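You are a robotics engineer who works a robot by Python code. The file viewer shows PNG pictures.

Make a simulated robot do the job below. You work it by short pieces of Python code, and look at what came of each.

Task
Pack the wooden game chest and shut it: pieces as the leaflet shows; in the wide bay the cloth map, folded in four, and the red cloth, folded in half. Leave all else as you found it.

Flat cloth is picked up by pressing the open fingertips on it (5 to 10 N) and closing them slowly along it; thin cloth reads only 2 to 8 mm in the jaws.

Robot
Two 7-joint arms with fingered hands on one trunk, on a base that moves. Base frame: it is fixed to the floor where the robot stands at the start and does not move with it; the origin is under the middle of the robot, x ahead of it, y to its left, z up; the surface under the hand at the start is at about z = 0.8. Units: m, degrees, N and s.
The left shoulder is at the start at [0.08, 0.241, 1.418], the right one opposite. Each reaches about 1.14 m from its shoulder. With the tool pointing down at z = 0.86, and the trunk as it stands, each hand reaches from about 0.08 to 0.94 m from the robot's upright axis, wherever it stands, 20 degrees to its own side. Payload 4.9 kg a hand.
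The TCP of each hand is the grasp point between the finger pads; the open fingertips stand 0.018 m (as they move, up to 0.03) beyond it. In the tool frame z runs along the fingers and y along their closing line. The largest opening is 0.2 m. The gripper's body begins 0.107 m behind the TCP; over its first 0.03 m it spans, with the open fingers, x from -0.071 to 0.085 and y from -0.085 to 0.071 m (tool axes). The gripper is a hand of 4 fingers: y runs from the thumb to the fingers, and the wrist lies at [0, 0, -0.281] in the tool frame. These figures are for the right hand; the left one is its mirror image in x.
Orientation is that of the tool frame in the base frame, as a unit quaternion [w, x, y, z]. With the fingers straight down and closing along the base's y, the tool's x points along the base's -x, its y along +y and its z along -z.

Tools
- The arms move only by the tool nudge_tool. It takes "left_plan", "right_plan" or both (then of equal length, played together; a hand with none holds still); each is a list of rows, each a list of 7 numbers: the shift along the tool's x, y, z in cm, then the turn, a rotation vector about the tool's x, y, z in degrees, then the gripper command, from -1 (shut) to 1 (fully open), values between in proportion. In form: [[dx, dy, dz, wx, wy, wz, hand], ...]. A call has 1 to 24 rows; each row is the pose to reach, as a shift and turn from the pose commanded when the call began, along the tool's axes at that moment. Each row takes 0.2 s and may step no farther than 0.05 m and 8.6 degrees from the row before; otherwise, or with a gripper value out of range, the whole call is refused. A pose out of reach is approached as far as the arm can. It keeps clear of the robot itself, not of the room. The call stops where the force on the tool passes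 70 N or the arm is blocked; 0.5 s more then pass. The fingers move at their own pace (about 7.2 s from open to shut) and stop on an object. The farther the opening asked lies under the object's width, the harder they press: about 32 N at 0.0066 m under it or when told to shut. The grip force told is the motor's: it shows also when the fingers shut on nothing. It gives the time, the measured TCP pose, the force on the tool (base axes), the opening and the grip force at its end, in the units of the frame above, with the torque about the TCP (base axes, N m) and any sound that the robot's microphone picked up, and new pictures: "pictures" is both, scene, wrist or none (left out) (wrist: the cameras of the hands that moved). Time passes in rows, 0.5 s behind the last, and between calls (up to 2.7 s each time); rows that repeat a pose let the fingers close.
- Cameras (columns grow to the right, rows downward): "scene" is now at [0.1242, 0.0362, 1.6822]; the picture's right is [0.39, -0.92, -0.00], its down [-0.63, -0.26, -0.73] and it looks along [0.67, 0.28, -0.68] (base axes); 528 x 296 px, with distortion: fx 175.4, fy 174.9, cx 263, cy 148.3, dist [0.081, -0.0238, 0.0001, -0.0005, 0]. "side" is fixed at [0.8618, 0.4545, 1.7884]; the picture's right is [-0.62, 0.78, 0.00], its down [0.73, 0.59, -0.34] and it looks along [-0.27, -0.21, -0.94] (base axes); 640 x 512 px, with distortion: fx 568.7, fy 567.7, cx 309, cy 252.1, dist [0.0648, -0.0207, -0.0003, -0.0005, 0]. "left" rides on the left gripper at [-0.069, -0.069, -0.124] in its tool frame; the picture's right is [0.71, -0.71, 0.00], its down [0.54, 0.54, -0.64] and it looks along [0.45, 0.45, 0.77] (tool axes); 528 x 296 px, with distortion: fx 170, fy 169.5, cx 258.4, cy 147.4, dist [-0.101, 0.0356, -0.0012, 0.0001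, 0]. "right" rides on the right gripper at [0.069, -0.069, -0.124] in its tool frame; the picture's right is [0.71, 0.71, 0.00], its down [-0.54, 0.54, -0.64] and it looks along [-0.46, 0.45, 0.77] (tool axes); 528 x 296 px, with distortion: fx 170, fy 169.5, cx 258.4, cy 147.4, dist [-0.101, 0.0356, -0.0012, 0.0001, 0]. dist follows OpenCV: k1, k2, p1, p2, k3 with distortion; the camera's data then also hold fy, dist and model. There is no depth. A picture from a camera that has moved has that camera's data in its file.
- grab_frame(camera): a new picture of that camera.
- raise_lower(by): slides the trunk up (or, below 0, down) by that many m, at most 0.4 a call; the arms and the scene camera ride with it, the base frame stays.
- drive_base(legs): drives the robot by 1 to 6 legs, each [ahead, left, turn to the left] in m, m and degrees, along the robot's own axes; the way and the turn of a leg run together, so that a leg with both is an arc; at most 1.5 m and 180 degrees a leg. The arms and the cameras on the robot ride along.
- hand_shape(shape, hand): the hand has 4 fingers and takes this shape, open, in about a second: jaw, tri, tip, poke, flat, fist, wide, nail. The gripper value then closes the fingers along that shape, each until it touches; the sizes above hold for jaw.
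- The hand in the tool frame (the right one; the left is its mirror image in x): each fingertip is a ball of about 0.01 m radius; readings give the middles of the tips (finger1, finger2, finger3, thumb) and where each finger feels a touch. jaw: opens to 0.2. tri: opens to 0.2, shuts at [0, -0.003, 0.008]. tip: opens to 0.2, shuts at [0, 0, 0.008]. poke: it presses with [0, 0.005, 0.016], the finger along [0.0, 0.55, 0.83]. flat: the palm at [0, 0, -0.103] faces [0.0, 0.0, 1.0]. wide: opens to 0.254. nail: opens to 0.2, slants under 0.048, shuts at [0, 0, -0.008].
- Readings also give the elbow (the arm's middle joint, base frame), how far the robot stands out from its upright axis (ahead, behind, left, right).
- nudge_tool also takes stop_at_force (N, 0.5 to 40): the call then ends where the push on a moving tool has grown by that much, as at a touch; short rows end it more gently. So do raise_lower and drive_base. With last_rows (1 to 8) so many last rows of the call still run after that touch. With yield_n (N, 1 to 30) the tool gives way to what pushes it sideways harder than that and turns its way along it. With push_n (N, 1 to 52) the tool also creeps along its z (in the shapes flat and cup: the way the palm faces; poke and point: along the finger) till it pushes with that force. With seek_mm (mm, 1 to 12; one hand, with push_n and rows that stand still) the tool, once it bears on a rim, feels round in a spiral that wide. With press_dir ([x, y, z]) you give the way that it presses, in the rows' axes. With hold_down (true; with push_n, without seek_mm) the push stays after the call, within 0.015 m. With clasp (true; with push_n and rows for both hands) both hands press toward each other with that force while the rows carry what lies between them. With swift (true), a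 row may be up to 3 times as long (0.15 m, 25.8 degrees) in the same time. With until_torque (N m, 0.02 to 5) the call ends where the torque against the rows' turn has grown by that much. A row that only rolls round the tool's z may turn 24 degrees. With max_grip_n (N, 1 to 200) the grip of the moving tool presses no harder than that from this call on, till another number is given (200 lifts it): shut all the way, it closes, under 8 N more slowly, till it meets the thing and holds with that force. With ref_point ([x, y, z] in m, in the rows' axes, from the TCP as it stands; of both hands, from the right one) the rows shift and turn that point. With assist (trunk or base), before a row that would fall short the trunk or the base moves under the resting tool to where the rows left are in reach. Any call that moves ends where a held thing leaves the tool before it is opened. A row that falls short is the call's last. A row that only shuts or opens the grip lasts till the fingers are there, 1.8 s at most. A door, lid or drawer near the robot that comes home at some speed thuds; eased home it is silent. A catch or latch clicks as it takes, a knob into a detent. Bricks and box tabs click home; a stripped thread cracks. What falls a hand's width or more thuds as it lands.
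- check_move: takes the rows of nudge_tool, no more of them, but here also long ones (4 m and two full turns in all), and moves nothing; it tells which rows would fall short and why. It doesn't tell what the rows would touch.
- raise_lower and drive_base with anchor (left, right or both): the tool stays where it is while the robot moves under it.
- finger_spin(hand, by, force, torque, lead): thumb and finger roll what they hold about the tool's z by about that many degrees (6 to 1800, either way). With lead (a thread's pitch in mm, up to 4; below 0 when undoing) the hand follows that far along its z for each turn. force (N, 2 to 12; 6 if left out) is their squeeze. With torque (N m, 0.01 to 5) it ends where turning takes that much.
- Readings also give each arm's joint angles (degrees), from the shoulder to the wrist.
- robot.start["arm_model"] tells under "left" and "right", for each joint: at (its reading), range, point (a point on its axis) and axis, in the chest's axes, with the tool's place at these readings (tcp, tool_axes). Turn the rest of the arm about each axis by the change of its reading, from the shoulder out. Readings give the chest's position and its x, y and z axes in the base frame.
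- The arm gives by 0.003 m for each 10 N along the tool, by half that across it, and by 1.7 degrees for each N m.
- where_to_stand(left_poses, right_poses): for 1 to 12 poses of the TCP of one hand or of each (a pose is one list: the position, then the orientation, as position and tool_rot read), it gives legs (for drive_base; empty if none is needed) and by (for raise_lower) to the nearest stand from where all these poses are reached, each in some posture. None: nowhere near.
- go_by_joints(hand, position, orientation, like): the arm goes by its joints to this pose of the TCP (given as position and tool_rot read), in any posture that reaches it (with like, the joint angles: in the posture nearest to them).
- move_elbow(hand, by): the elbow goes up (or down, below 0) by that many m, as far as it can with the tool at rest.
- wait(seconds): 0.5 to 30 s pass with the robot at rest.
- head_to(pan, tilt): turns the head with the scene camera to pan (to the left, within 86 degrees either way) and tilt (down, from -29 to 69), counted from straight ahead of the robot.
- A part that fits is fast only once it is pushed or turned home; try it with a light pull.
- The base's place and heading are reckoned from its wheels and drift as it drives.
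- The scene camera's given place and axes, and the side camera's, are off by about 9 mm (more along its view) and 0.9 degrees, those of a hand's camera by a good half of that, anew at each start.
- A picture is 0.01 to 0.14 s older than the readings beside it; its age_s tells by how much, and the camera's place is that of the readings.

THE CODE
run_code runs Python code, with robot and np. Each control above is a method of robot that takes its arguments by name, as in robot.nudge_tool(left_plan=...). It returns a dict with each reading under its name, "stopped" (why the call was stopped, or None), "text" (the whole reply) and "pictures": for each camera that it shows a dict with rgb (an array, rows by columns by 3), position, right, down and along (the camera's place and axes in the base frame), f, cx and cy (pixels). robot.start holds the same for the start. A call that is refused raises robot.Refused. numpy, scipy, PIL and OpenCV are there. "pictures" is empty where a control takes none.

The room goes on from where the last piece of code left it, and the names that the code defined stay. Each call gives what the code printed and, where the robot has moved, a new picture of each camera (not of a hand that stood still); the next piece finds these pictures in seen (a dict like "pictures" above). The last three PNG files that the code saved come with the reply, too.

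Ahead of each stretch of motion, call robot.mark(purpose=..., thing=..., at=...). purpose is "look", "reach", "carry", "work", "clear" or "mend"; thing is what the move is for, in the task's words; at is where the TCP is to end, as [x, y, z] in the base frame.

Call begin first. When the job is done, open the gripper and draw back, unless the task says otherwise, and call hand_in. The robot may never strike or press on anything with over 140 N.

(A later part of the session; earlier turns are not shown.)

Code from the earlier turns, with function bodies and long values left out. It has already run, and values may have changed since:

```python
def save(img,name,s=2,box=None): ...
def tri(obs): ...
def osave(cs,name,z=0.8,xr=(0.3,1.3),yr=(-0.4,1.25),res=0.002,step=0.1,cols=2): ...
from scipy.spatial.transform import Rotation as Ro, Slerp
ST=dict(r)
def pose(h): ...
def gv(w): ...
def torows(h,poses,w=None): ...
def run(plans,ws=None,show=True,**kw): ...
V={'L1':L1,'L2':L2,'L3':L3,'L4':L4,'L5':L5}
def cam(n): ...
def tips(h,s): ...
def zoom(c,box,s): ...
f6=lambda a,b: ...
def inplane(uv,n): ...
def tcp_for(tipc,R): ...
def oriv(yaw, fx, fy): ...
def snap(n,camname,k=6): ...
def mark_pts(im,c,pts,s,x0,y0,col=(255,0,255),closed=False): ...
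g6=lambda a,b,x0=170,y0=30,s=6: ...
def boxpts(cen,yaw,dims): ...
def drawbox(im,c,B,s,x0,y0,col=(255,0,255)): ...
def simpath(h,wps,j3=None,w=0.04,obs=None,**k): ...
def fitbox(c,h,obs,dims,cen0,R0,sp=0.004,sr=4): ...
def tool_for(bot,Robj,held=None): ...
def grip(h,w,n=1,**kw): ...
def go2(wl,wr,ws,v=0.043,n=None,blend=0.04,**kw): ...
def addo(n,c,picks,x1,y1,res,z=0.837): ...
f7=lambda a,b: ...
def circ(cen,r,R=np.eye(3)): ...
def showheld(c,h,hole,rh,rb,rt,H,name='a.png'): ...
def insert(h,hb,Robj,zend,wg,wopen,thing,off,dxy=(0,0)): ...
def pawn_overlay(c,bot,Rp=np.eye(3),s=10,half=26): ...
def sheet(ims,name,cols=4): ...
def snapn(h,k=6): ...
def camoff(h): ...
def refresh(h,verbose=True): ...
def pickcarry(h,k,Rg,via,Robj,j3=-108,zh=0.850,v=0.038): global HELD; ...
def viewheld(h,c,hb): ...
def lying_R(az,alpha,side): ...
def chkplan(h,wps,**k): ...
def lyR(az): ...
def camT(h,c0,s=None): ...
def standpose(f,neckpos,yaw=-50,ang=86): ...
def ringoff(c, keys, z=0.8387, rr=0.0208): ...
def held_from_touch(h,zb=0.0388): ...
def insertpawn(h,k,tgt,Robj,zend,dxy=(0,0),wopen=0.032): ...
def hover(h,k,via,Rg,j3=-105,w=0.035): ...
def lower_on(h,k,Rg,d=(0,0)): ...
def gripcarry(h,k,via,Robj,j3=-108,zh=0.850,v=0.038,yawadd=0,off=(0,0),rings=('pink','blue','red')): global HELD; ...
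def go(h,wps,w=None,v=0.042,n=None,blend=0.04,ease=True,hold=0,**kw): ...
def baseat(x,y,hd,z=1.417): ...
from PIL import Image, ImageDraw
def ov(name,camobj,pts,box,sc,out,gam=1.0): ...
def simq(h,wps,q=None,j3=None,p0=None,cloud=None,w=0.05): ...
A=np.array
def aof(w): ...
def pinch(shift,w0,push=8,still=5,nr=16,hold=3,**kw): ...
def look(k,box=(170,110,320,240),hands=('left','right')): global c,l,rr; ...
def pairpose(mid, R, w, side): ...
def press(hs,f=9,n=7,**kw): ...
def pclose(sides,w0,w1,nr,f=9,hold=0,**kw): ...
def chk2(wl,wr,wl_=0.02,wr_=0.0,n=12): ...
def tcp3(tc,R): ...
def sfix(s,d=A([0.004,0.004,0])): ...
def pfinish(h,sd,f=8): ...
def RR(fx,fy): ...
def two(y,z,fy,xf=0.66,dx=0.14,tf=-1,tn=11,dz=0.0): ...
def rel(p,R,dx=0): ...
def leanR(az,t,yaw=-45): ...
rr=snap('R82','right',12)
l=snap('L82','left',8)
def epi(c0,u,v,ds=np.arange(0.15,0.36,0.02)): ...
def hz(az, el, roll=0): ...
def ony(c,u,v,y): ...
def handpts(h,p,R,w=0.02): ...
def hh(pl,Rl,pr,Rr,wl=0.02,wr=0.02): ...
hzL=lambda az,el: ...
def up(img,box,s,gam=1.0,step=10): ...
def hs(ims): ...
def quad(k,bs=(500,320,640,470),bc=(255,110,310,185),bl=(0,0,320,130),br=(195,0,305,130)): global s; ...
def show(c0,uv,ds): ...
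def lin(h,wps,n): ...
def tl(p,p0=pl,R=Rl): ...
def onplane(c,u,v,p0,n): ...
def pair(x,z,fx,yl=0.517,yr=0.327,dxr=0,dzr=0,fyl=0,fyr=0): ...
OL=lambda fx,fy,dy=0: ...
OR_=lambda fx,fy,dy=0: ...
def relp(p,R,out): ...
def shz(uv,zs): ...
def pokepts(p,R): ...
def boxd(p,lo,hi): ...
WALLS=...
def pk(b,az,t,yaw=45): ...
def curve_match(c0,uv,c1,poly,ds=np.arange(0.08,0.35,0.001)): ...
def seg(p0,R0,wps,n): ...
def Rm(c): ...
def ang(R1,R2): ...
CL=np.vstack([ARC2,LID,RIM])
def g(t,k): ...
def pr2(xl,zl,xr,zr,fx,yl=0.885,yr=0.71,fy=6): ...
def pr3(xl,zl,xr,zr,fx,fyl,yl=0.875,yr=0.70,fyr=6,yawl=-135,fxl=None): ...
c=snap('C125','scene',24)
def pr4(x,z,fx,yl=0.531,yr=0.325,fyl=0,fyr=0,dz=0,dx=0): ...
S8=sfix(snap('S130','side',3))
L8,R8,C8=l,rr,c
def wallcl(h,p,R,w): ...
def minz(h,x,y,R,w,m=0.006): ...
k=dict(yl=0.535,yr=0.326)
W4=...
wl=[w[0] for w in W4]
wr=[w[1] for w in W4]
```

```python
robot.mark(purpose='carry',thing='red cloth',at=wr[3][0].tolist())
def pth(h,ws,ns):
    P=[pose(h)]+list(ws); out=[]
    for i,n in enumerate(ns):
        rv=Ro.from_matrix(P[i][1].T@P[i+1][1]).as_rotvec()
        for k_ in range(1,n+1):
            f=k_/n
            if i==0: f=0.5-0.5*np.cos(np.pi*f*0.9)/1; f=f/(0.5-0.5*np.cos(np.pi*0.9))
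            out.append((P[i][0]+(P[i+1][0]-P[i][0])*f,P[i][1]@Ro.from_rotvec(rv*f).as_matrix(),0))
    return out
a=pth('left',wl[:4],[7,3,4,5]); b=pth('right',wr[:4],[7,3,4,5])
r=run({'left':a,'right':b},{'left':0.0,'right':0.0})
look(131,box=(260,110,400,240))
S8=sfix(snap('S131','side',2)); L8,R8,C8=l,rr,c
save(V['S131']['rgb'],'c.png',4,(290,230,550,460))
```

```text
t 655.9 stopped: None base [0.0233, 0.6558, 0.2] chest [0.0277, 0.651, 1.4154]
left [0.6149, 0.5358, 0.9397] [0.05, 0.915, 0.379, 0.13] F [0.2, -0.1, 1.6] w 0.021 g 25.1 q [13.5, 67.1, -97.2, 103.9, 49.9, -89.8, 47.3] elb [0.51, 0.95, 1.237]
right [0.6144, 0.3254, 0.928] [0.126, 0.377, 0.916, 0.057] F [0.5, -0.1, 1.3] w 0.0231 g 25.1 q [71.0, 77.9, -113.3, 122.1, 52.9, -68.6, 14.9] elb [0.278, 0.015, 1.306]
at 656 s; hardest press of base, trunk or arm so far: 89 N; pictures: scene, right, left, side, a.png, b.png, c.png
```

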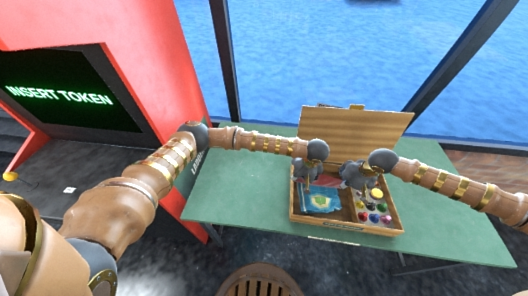

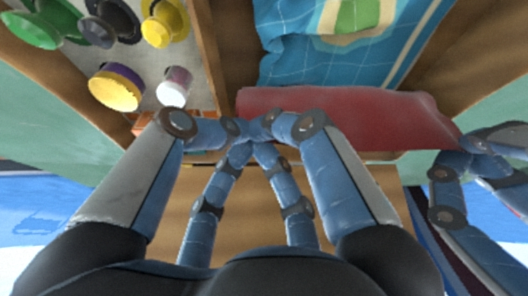

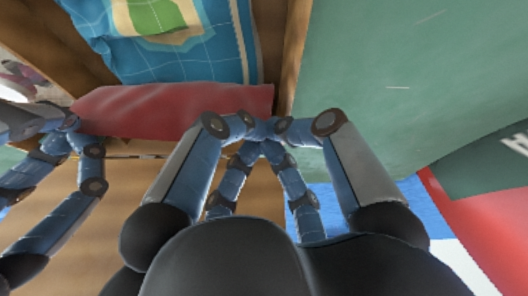

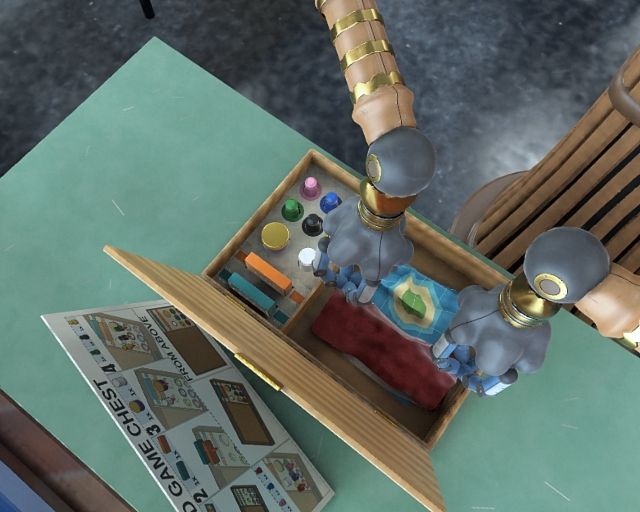

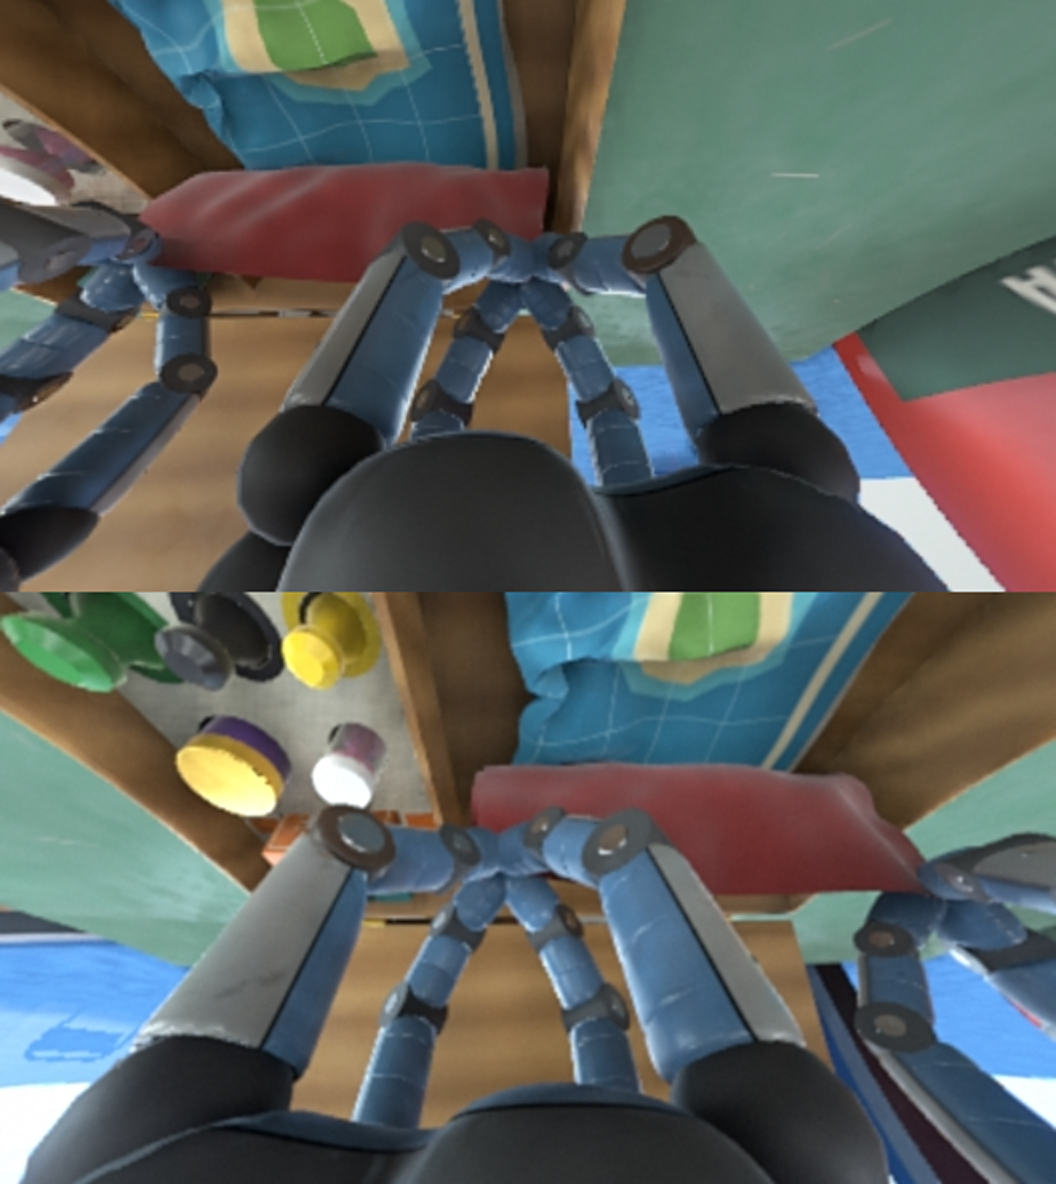

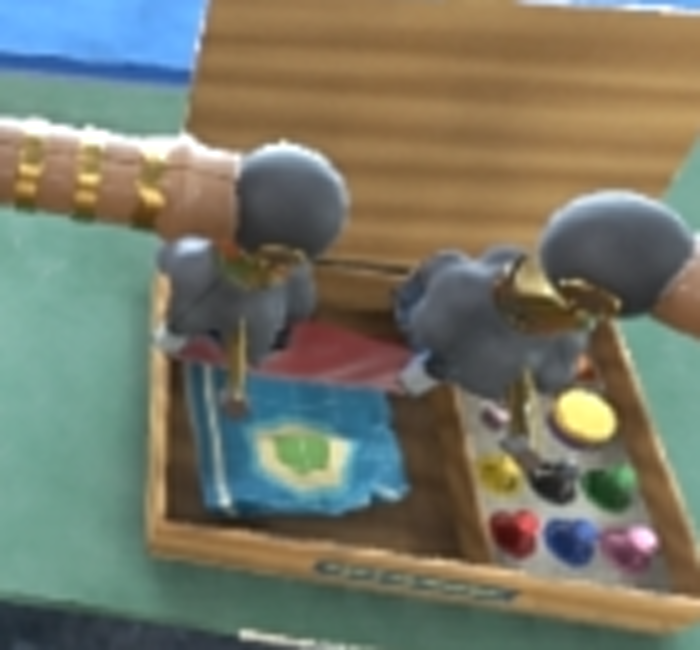

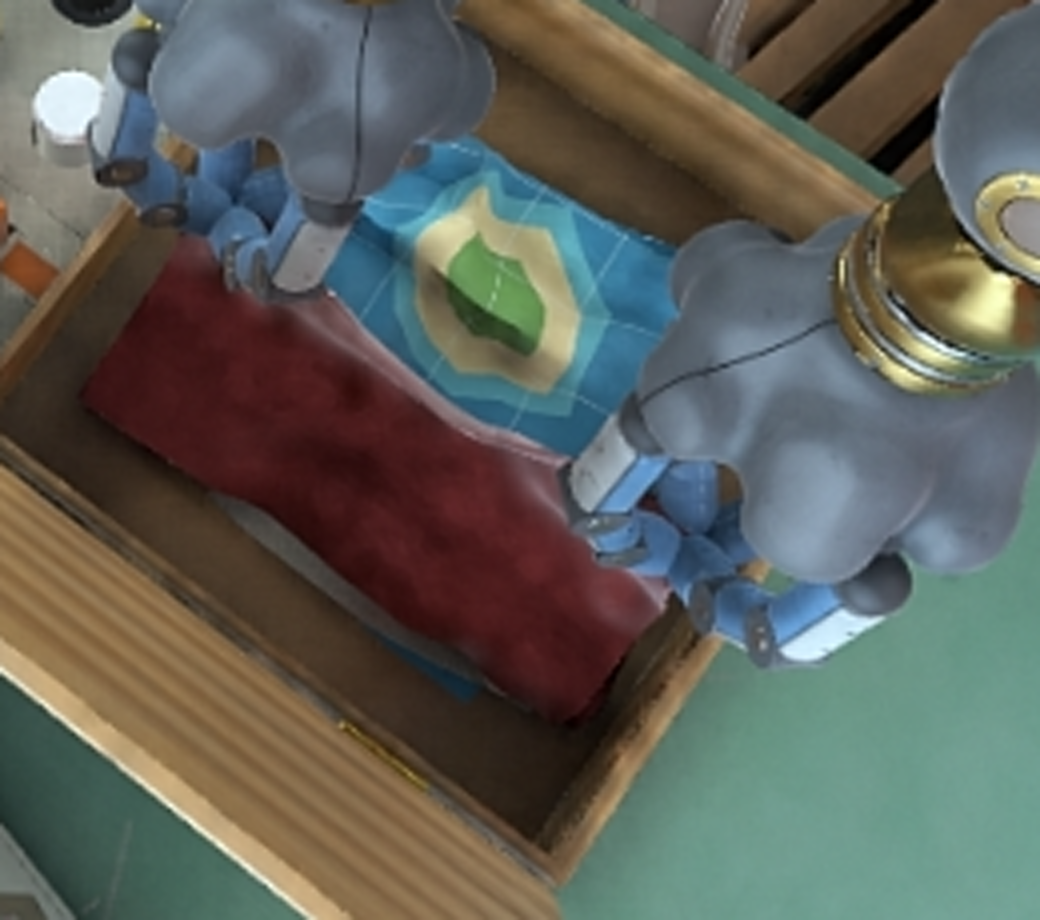

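```python
S8=sfix(snap('S131','side',8))
V['Stmp']=dict(V['S131']); V['Stmp']['rgb']=(255*(V['S131']['rgb']/255.)**0.55).astype(np.uint8)
def sgam(k,g_=0.6):
    s=sfix(cam(k)); s=dict(s); s['rgb']=(255*(np.asarray(V[k]['rgb'],float)/255.)**g_).astype(np.uint8); return s
osave([sgam('S131')],'m1.png',z=0.822,xr=(0.46,0.76),yr=(0.26,0.60),res=0.0003,step=0.02)
Image.fromarray(np.vstack([up(V['R131']['rgb'],(220,60,470,160),6,0.6),up(V['L131']['rgb'],(50,60,300,160),6,0.6)])).save('m2.png')
print(tri([(R8,238,89),(L8,103,87)]),tri([(L8,273.5,85),(R8,424,92)]))
```

```text
(array([0.63086857, 0.30581971, 0.83225936]), [array([ 0. , -0.7]), array([0.1, 0.7])]) (array([0.62624437, 0.55490414, 0.83889582]), [array([-0. ,  0.4]), array([ 0.1, -0.4])])
at 656 s; hardest press of base, trunk or arm so far: 89 N; pictures: m1.png, t.png, m2.png
```

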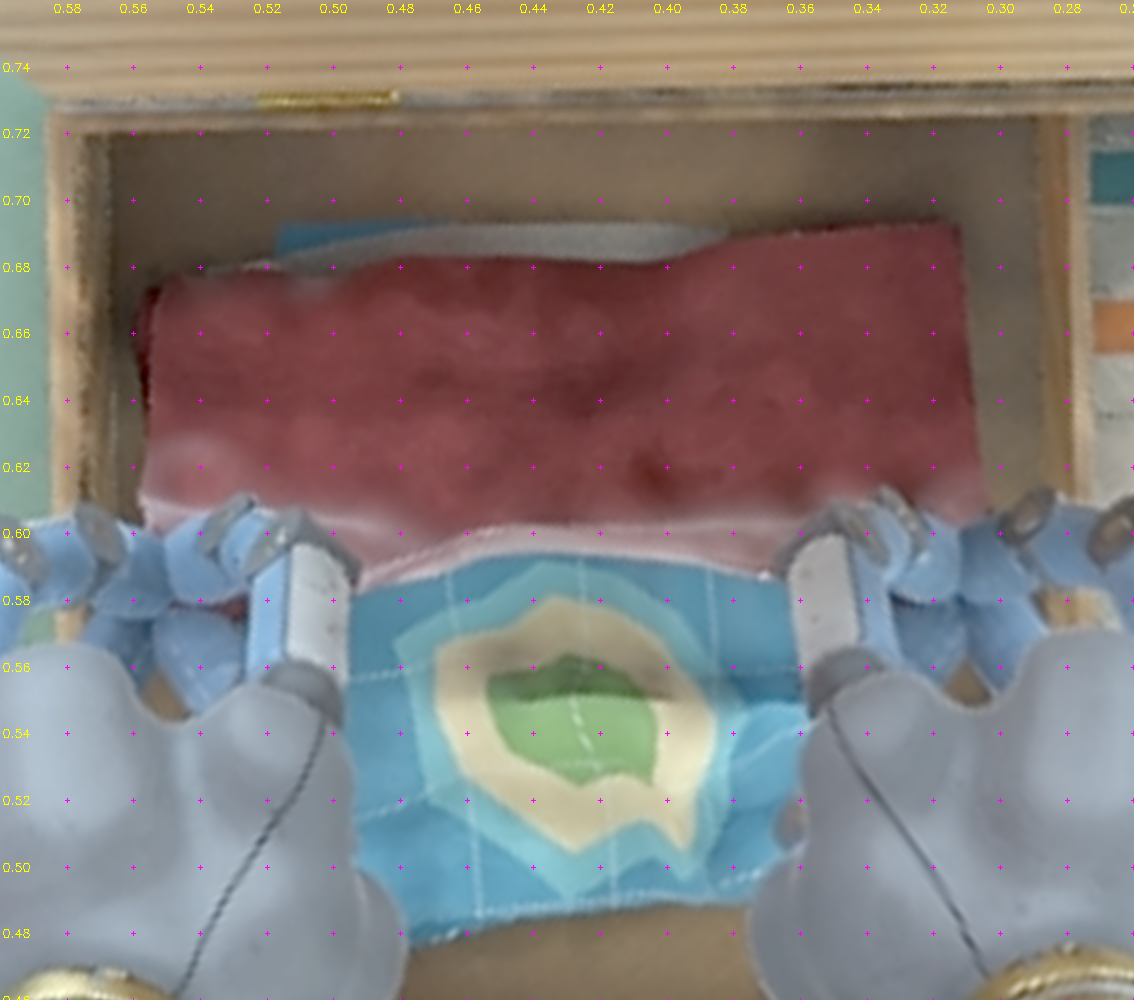

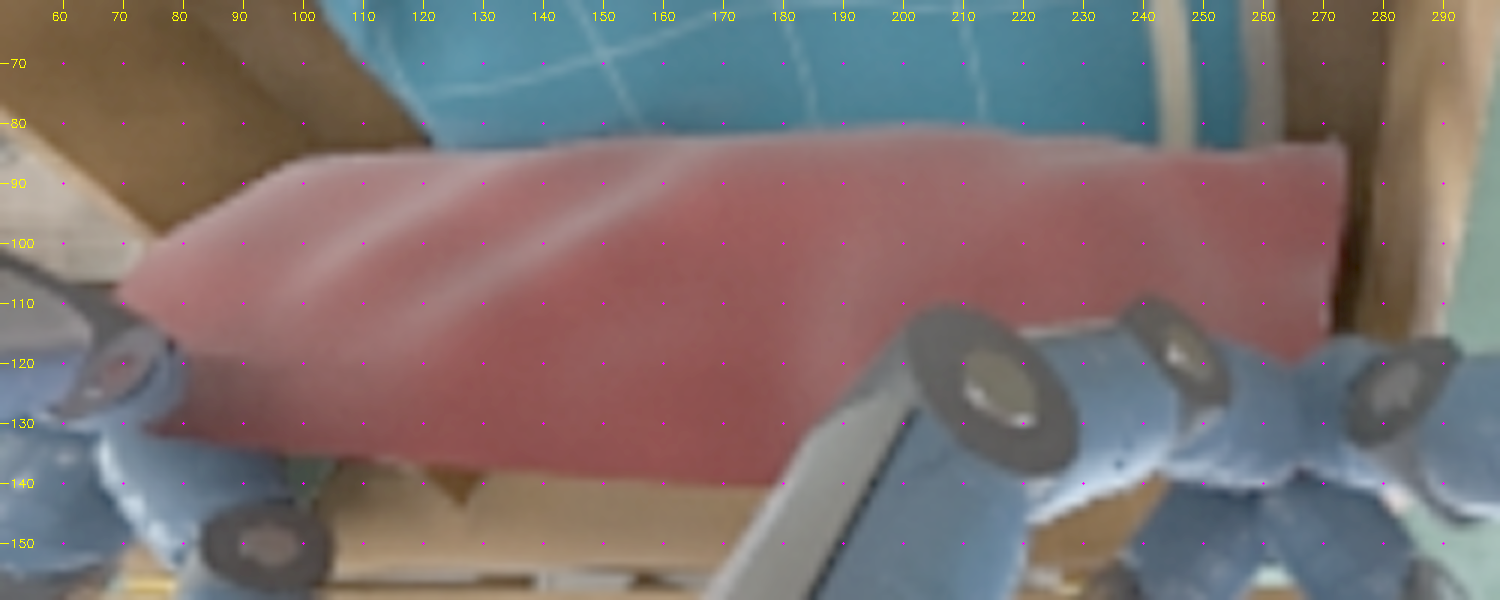

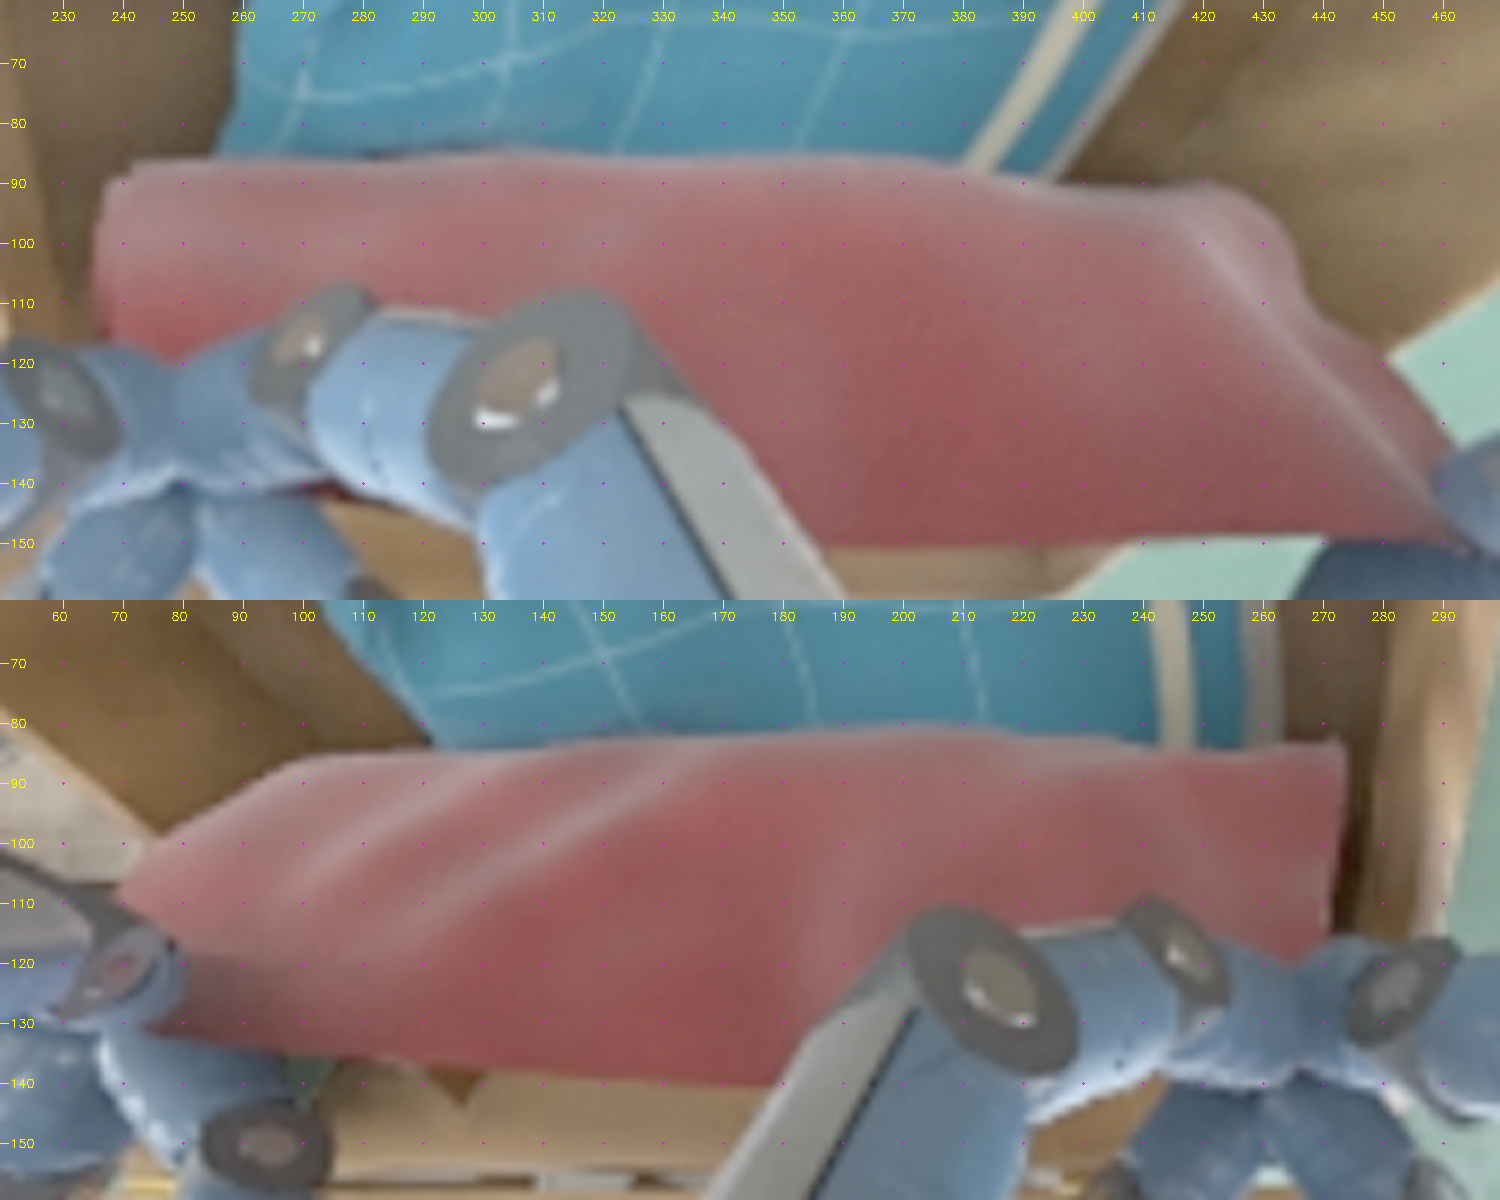

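```python
L1=(A([0.575,0.535,0.910]),oriv(-135,15,0)); R1=(A([0.572,0.326,0.895]),oriv(-45,15,-7))
L2=(A([0.547,0.533,0.895]),oriv(-135,14,-2)); R2=(A([0.534,0.329,0.868]),oriv(-45,12,-16))
R3=(A([0.530,0.338,0.869]),oriv(-45,12,-14))
R4=(A([0.508,0.335,0.90]),oriv(-45,14,-10)); R5=(A([0.50,0.29,0.97]),oriv(-45,10,8))
for (Lq,Rq,w) in ((L1,R1,0.012),(L2,R2,0.012),(L2,R3,0.03),(L2,R3,0.04),(L2,R4,0.045),(L2,R5,0.05)):
    print(round(wallcl('left',*Lq,0.012),3),round(wallcl('right',*Rq,w),3),round(hh(*Lq,*Rq,0.012,w),3))
a=pth('left',[L1,L2],[5,6]); b=pth('right',[R1,R2],[5,6])
print([round(float(np.linalg.norm(x[0]-y[0])),3) for x,y in zip(a,b)])
print(robot.check_move(left_plan=torows('left',a+[a[-1]]*2,0.0),right_plan=torows('right',b+[(*R3,0)]*2,0.0))['text'])
print(ST['left_fingertips'],ST['right_fingertips'])
```

```text
0.019 0.02 0.045
0.008 0.008 0.018
0.008 0.01 0.016
0.008 0.007 0.016
0.008 0.016 0.035
0.008 0.073 0.12
[0.211, 0.21, 0.21, 0.21, 0.21, 0.209, 0.208, 0.208, 0.207, 0.207, 0.206]
every row is in reach
left fingertips at the last pose, as now bent (base frame): [[0.539, 0.529, 0.89], [0.557, 0.525, 0.894], [0.554, 0.539, 0.893], [0.539, 0.542, 0.888]]
right fingertips at the last pose, as now bent (base frame): [[0.52, 0.342, 0.863], [0.538, 0.344, 0.866], [0.537, 0.33, 0.871], [0.521, 0.328, 0.867]]
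[[-0.0088, -0.0038, 0.0028], [0.0007, 0.0127, 0.0039], [0.0089, 0.0002, 0.0039], [0.0009, -0.0136, 0.0041]] [[0.0102, -0.0042, 0.0034], [0.0009, 0.0105, 0.002], [-0.0102, -0.0002, 0.0017], [-0.0004, -0.0123, 0.003]]
at 656 s; hardest press of base, trunk or arm so far: 89 N; pictures: scene, side
```

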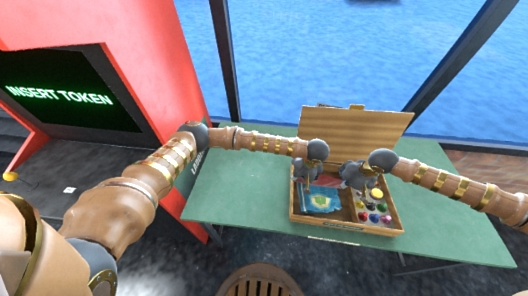

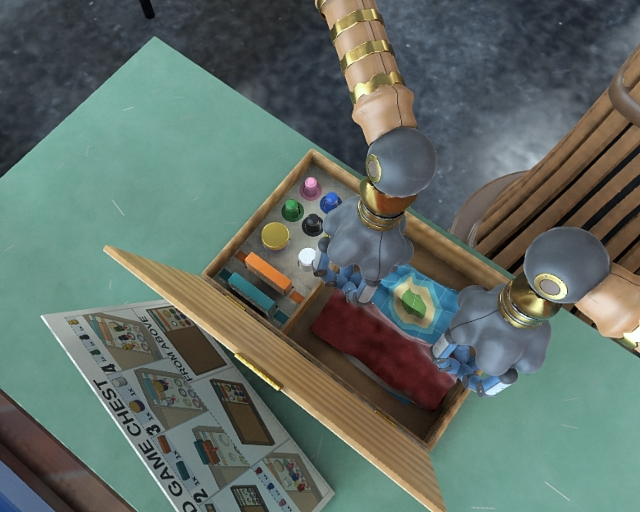

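```python
robot.mark(purpose='carry',thing='red cloth',at=R2[0].tolist())
r=run({'left':a,'right':b},{'left':0.0,'right':0.0})
look(132,box=(260,130,400,250))
S8=sfix(snap('S132','side',4)); L8,R8,C8=l,rr,c
osave([sgam('S132')],'c.png',z=0.822,xr=(0.44,0.76),yr=(0.26,0.60),res=0.00035,step=0.02)
```

```text
t 658.8 stopped: None base [0.0233, 0.6558, 0.2] chest [0.0274, 0.6515, 1.4158]
left [0.5471, 0.5326, 0.8949] [0.063, 0.917, 0.379, 0.109] F [0.5, -2.1, 1.2] w 0.021 g 25.0 q [15.2, 61.9, -102.0, 109.0, 45.0, -88.7, 52.5] elb [0.489, 0.957, 1.198]
right [0.5342, 0.3283, 0.8688] [0.15, 0.391, 0.903, -0.091] F [-0.3, -0.2, 2.9] w 0.0232 g 25.0 q [63.8, 73.7, -123.9, 125.8, 39.4, -86.8, 31.3] elb [0.319, 0.048, 1.268]
at 659 s; hardest press of base, trunk or arm so far: 89 N; pictures: scene, right, left, side, a.png, b.png, c.png
```

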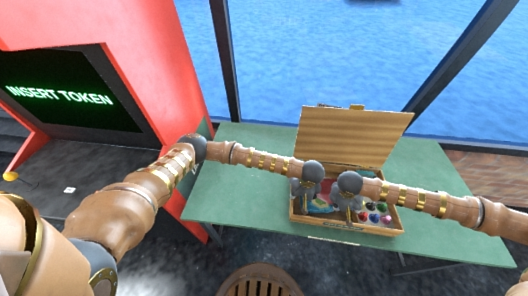

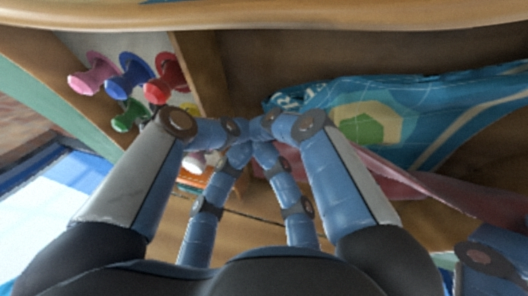

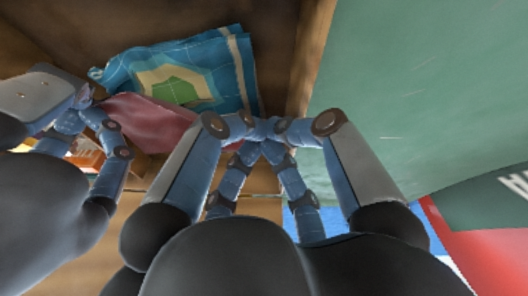

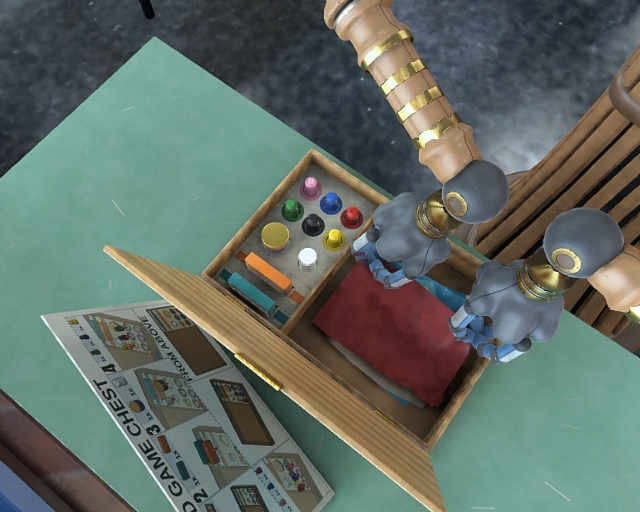

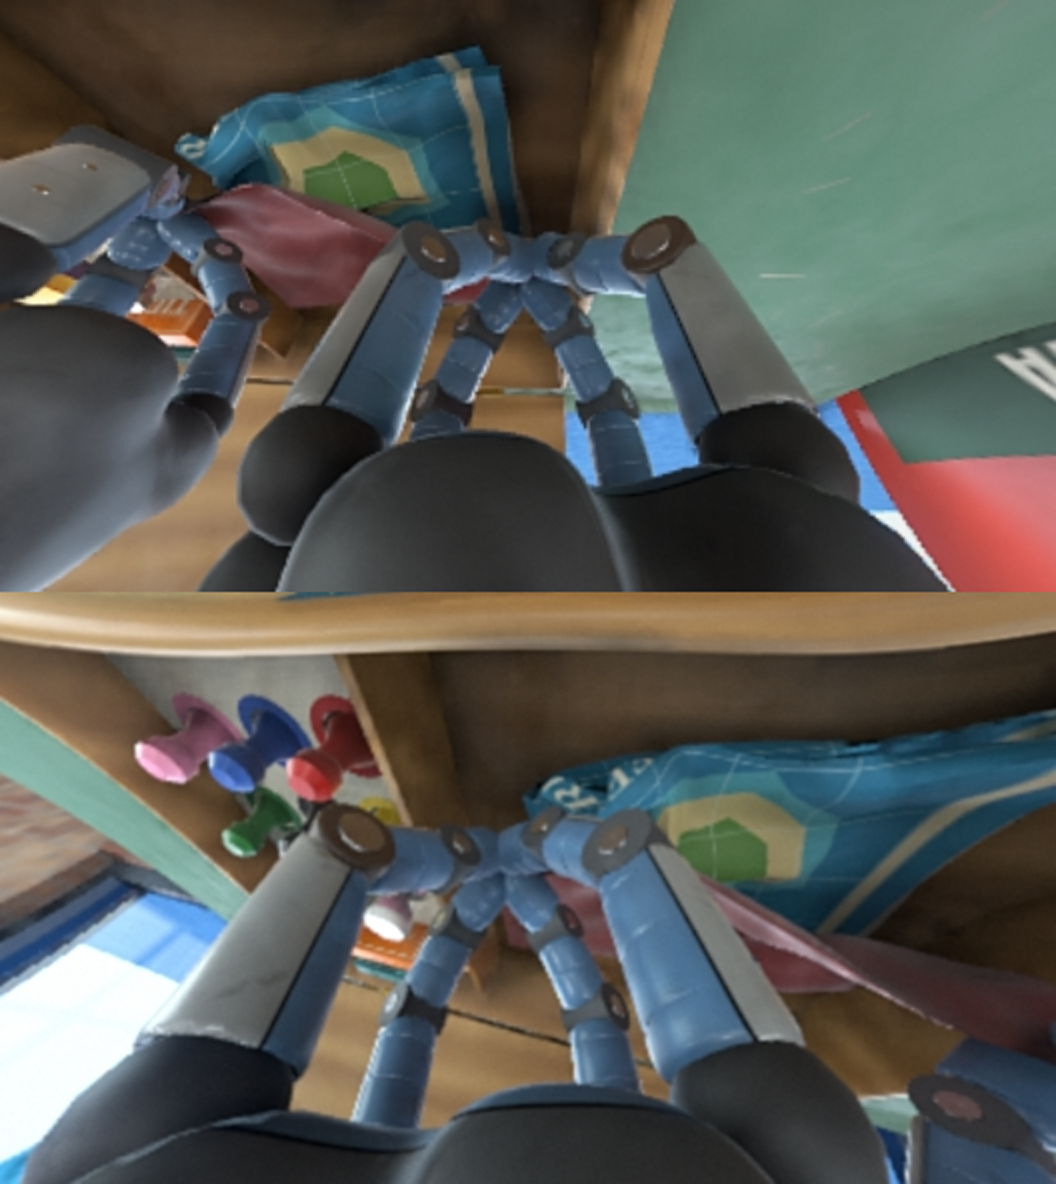

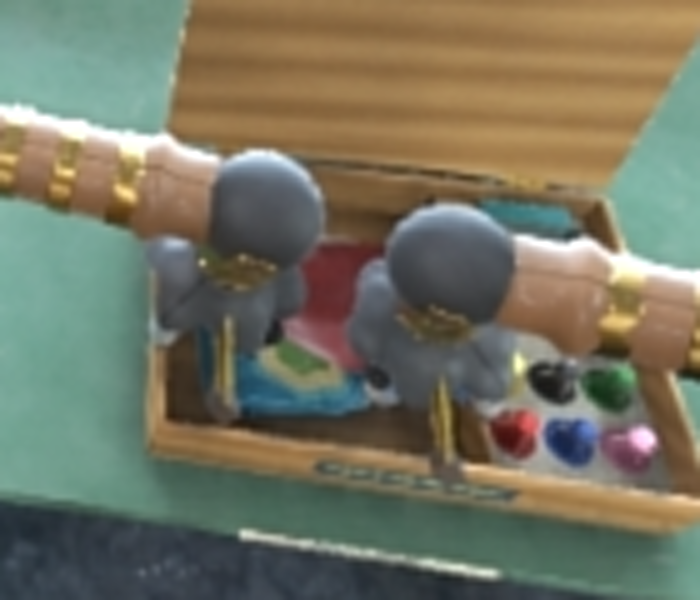

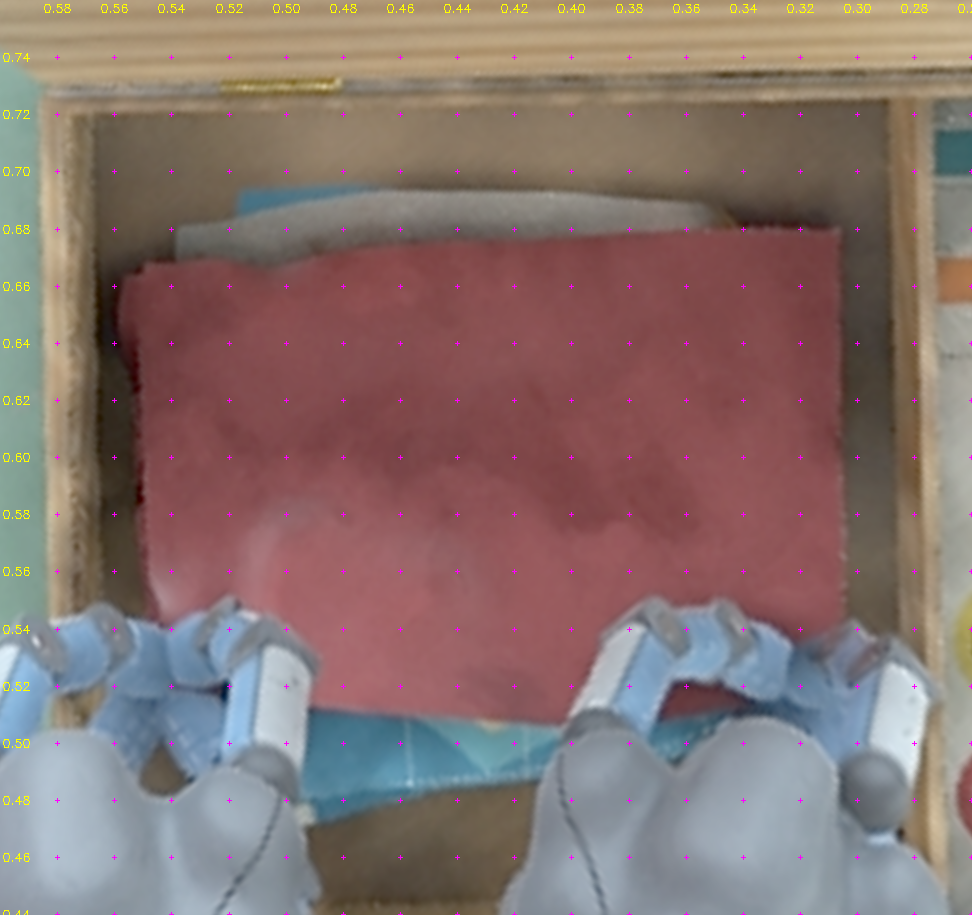

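```python
L2=pose('left'); R2=pose('right')
R3=(A([0.531,0.337,0.871]),oriv(-45,12,-14))
R4=(A([0.510,0.334,0.90]),oriv(-45,14,-10)); R5=(A([0.505,0.28,0.975]),oriv(-45,10,6))
L3=(A([0.530,0.524,0.870]),oriv(-135,12,24))
L4=(A([0.527,0.514,0.871]),oriv(-135,12,24))
b=pth('right',[R3,R3,R4,R5,R5],[4,2,3,6,3])
a=[(*L2,0)]*10+seg(*L2,[L3],8)
print([round(wallcl('left',x[0],x[1],0.012),3) for x in a[9:]],round(wallcl('left',*L4,0.04),3))
print([round(hh(x[0],x[1],y[0],y[1],0.012,0.04),3) for x,y in zip(a,b)])
print([round(wallcl('right',y[0],y[1],0.042),3) for y in b])
simq('left',[L3],cloud=CL,w=0.02)
```

```text
[np.float64(0.008), np.float64(0.007), np.float64(0.006), np.float64(0.006), np.float64(0.006), np.float64(0.007), np.float64(0.008), np.float64(0.009), np.float64(0.01)] 0.012
[np.float64(0.017), np.float64(0.017), np.float64(0.016), np.float64(0.016), np.float64(0.016), np.float64(0.016), np.float64(0.023), np.float64(0.028), np.float64(0.034), np.float64(0.051), np.float64(0.062), np.float64(0.065), np.float64(0.069), np.float64(0.069), np.float64(0.065), np.float64(0.043), np.float64(0.029), np.float64(0.023)]
[np.float64(0.001), np.float64(0.003), np.float64(0.005), np.float64(0.007), np.float64(0.007), np.float64(0.007), np.float64(0.012), np.float64(0.017), np.float64(0.019), np.float64(0.025), np.float64(0.034), np.float64(0.045), np.float64(0.057), np.float64(0.069), np.float64(0.081), np.float64(0.081), np.float64(0.081), np.float64(0.081)]
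[0.53  0.524 0.87 ] q [  -5.   64.  -99.   88.   55. -106.   54.] elb [0.49 0.82 1.21] wr [0.48 0.41 1.13] e 0.0 {'body': 0.065, 'cam': 0.063, 'fing': 0.022}
at 659 s; hardest press of base, trunk or arm so far: 89 N; pictures: none, as the robot has not moved
```

```python
R5=(A([0.505,0.255,0.985]),oriv(-45,10,6))
b=pth('right',[R3,R3,R4,R5,R5],[4,2,3,7,2])
print(robot.check_move(left_plan=torows('left',a,0.0),right_plan=torows('right',b,0.042))['text'][:300])
robot.mark(purpose='clear',thing='red cloth',at=R5[0].tolist())
r=run({'left':a,'right':b},{'left':0.0,'right':0.042})
look(133,box=(260,130,400,250))
S8=sfix(snap('S133','side',4)); L8,R8,C8=l,rr,c
osave([sgam('S133')],'c.png',z=0.822,xr=(0.44,0.76),yr=(0.26,0.60),res=0.00035,step=0.02)
```

```text
every row is in reach
left fingertips at the last pose, as now bent (base frame): [[0.522, 0.522, 0.864], [0.541, 0.518, 0.865], [0.537, 0.531, 0.871], [0.521, 0.534, 0.868]]
right fingertips at the last pose, as now bent (base frame): [[0.496, 0.26, 0.98], [0.512, 0.263, 0.983], [0.512, 0.249, 0.98
t 663.0 stopped: None base [0.0233, 0.6558, 0.2] chest [0.0267, 0.6497, 1.4163]
left [0.53, 0.5243, 0.8699] [-0.148, 0.893, 0.389, 0.171] F [0.2, 0.3, 1.9] w 0.021 g 25.0 q [-5.3, 66.0, -102.6, 88.9, 58.3, -103.1, 56.6] elb [0.501, 0.817, 1.226]
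right [0.5049, 0.2548, 0.9848] [0.059, 0.375, 0.921, 0.08] F [0.1, -0.2, 1.7] w 0.042 g 0.0 q [88.0, 88.2, -113.2, 132.3, 68.9, -63.3, 2.7] elb [0.155, -0.032, 1.386]
at 663 s; hardest press of base, trunk or arm so far: 89 N; pictures: scene, right, left, side, a.png, b.png, c.png
```

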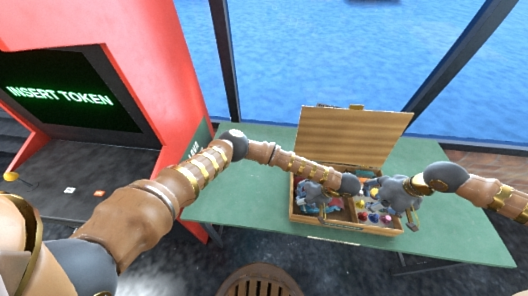

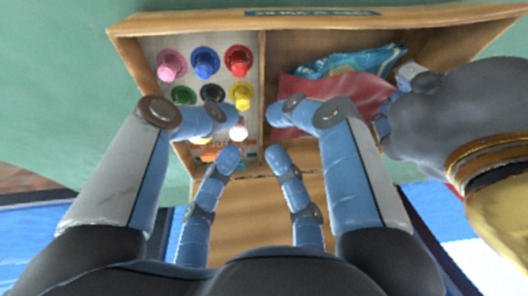

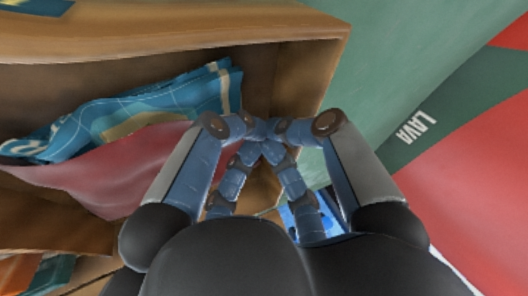

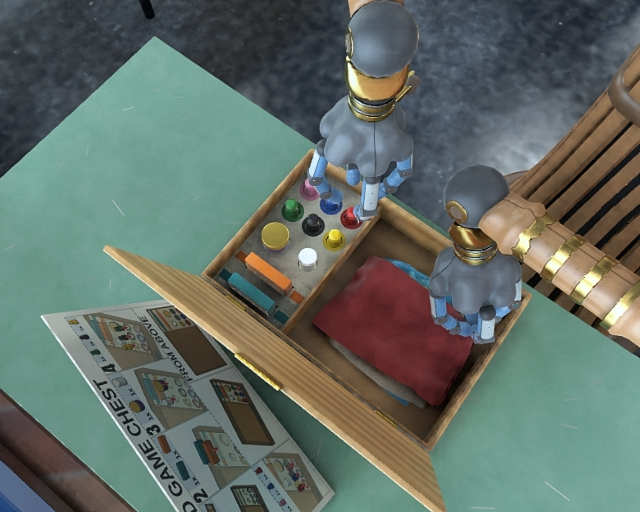

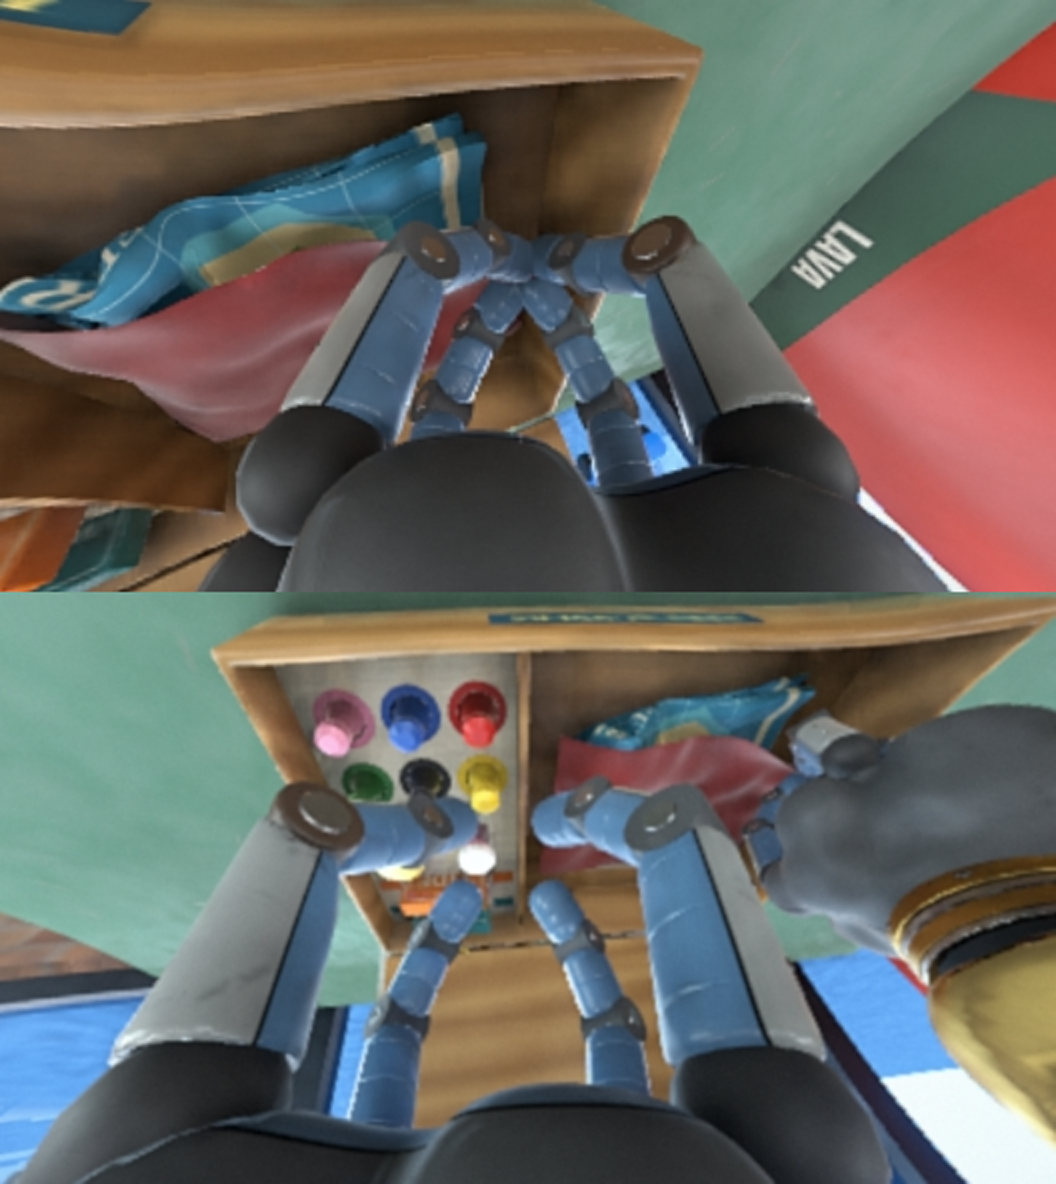

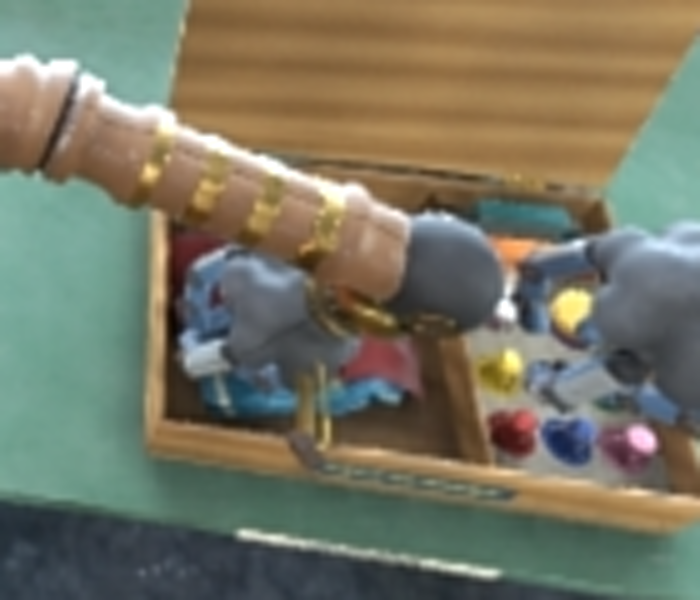

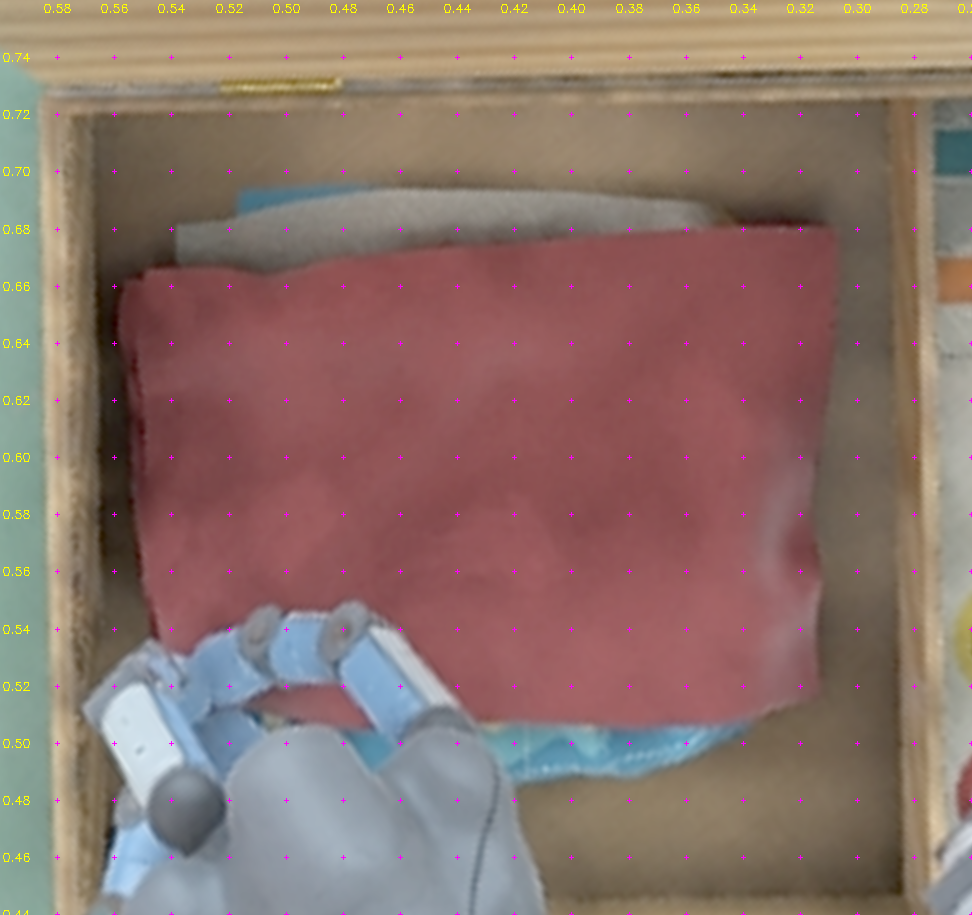

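```python
L4=(A([0.526,0.515,0.871]),oriv(-135,12,24))
L5=(A([0.507,0.518,0.905]),oriv(-135,13,20)); L6=(A([0.49,0.60,0.975]),oriv(-135,14,4)); L7=(A([0.47,0.80,1.0]),oriv(-135,18,-10))
a=pth('left',[L4,L4],[4,2])+seg(*L4,[L5,L6,L7],16)
print([round(wallcl('left',x[0],x[1],0.042),3) for x in a[:14]])
simq('left',[L5,L6,L7],cloud=CL)
robot.mark(purpose='clear',thing='red cloth',at=L7[0].tolist())
r=run({'left':a},{'left':[0.042]*9+[0.08]*13})
look(134,box=(270,90,420,250))
S8=sfix(snap('S134','side',6)); L8,R8,C8=l,rr,c
osave([sgam('S134')],'c.png',z=0.825,xr=(0.42,0.78),yr=(0.09,0.60),res=0.0004,step=0.02)
```

```text
[np.float64(0.002), np.float64(0.005), np.float64(0.008), np.float64(0.01), np.float64(0.01), np.float64(0.01), np.float64(0.014), np.float64(0.017), np.float64(0.024), np.float64(0.038), np.float64(0.048), np.float64(0.06), np.float64(0.071), np.float64(0.083)]
[0.507 0.518 0.905] q [  -3.   67. -101.   97.   59. -105.   60.] elb [0.51 0.83 1.24] wr [0.45 0.43 1.17] e 0.0 {'fing': 0.023}
[0.49  0.6   0.975] q [  20.   70. -102.  124.   54.  -99.   60.] elb [0.5  0.99 1.26] wr [0.43 0.59 1.25] e 0.0 {'fing': 0.065}
[0.47 0.8  1.  ] q [  64.   78. -115.  147.   45.  -75.   42.] elb [0.33 1.26 1.31] wr [0.39 0.86 1.27] e 0.0 {}
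t 667.7 stopped: None base [0.0233, 0.6558, 0.2] chest [0.0262, 0.6523, 1.4158]
left [0.4719, 0.7922, 0.9991] [0.13, 0.915, 0.367, 0.109] F [-0.6, -2.8, 1.3] w 0.0785 g 0.0 q [58.1, 81.0, -116.3, 146.9, 44.5, -75.7, 49.5] elb [0.365, 1.247, 1.328]
['left hand out of reach, approached as far as the arm can: row 22 (row 22: joint 4 at its end (1 is at the shoulder); short by 0.008 m and 1.0 degrees)']
at 668 s; hardest press of base, trunk or arm so far: 89 N; pictures: scene, left, side, a.png, b.png, c.png
```

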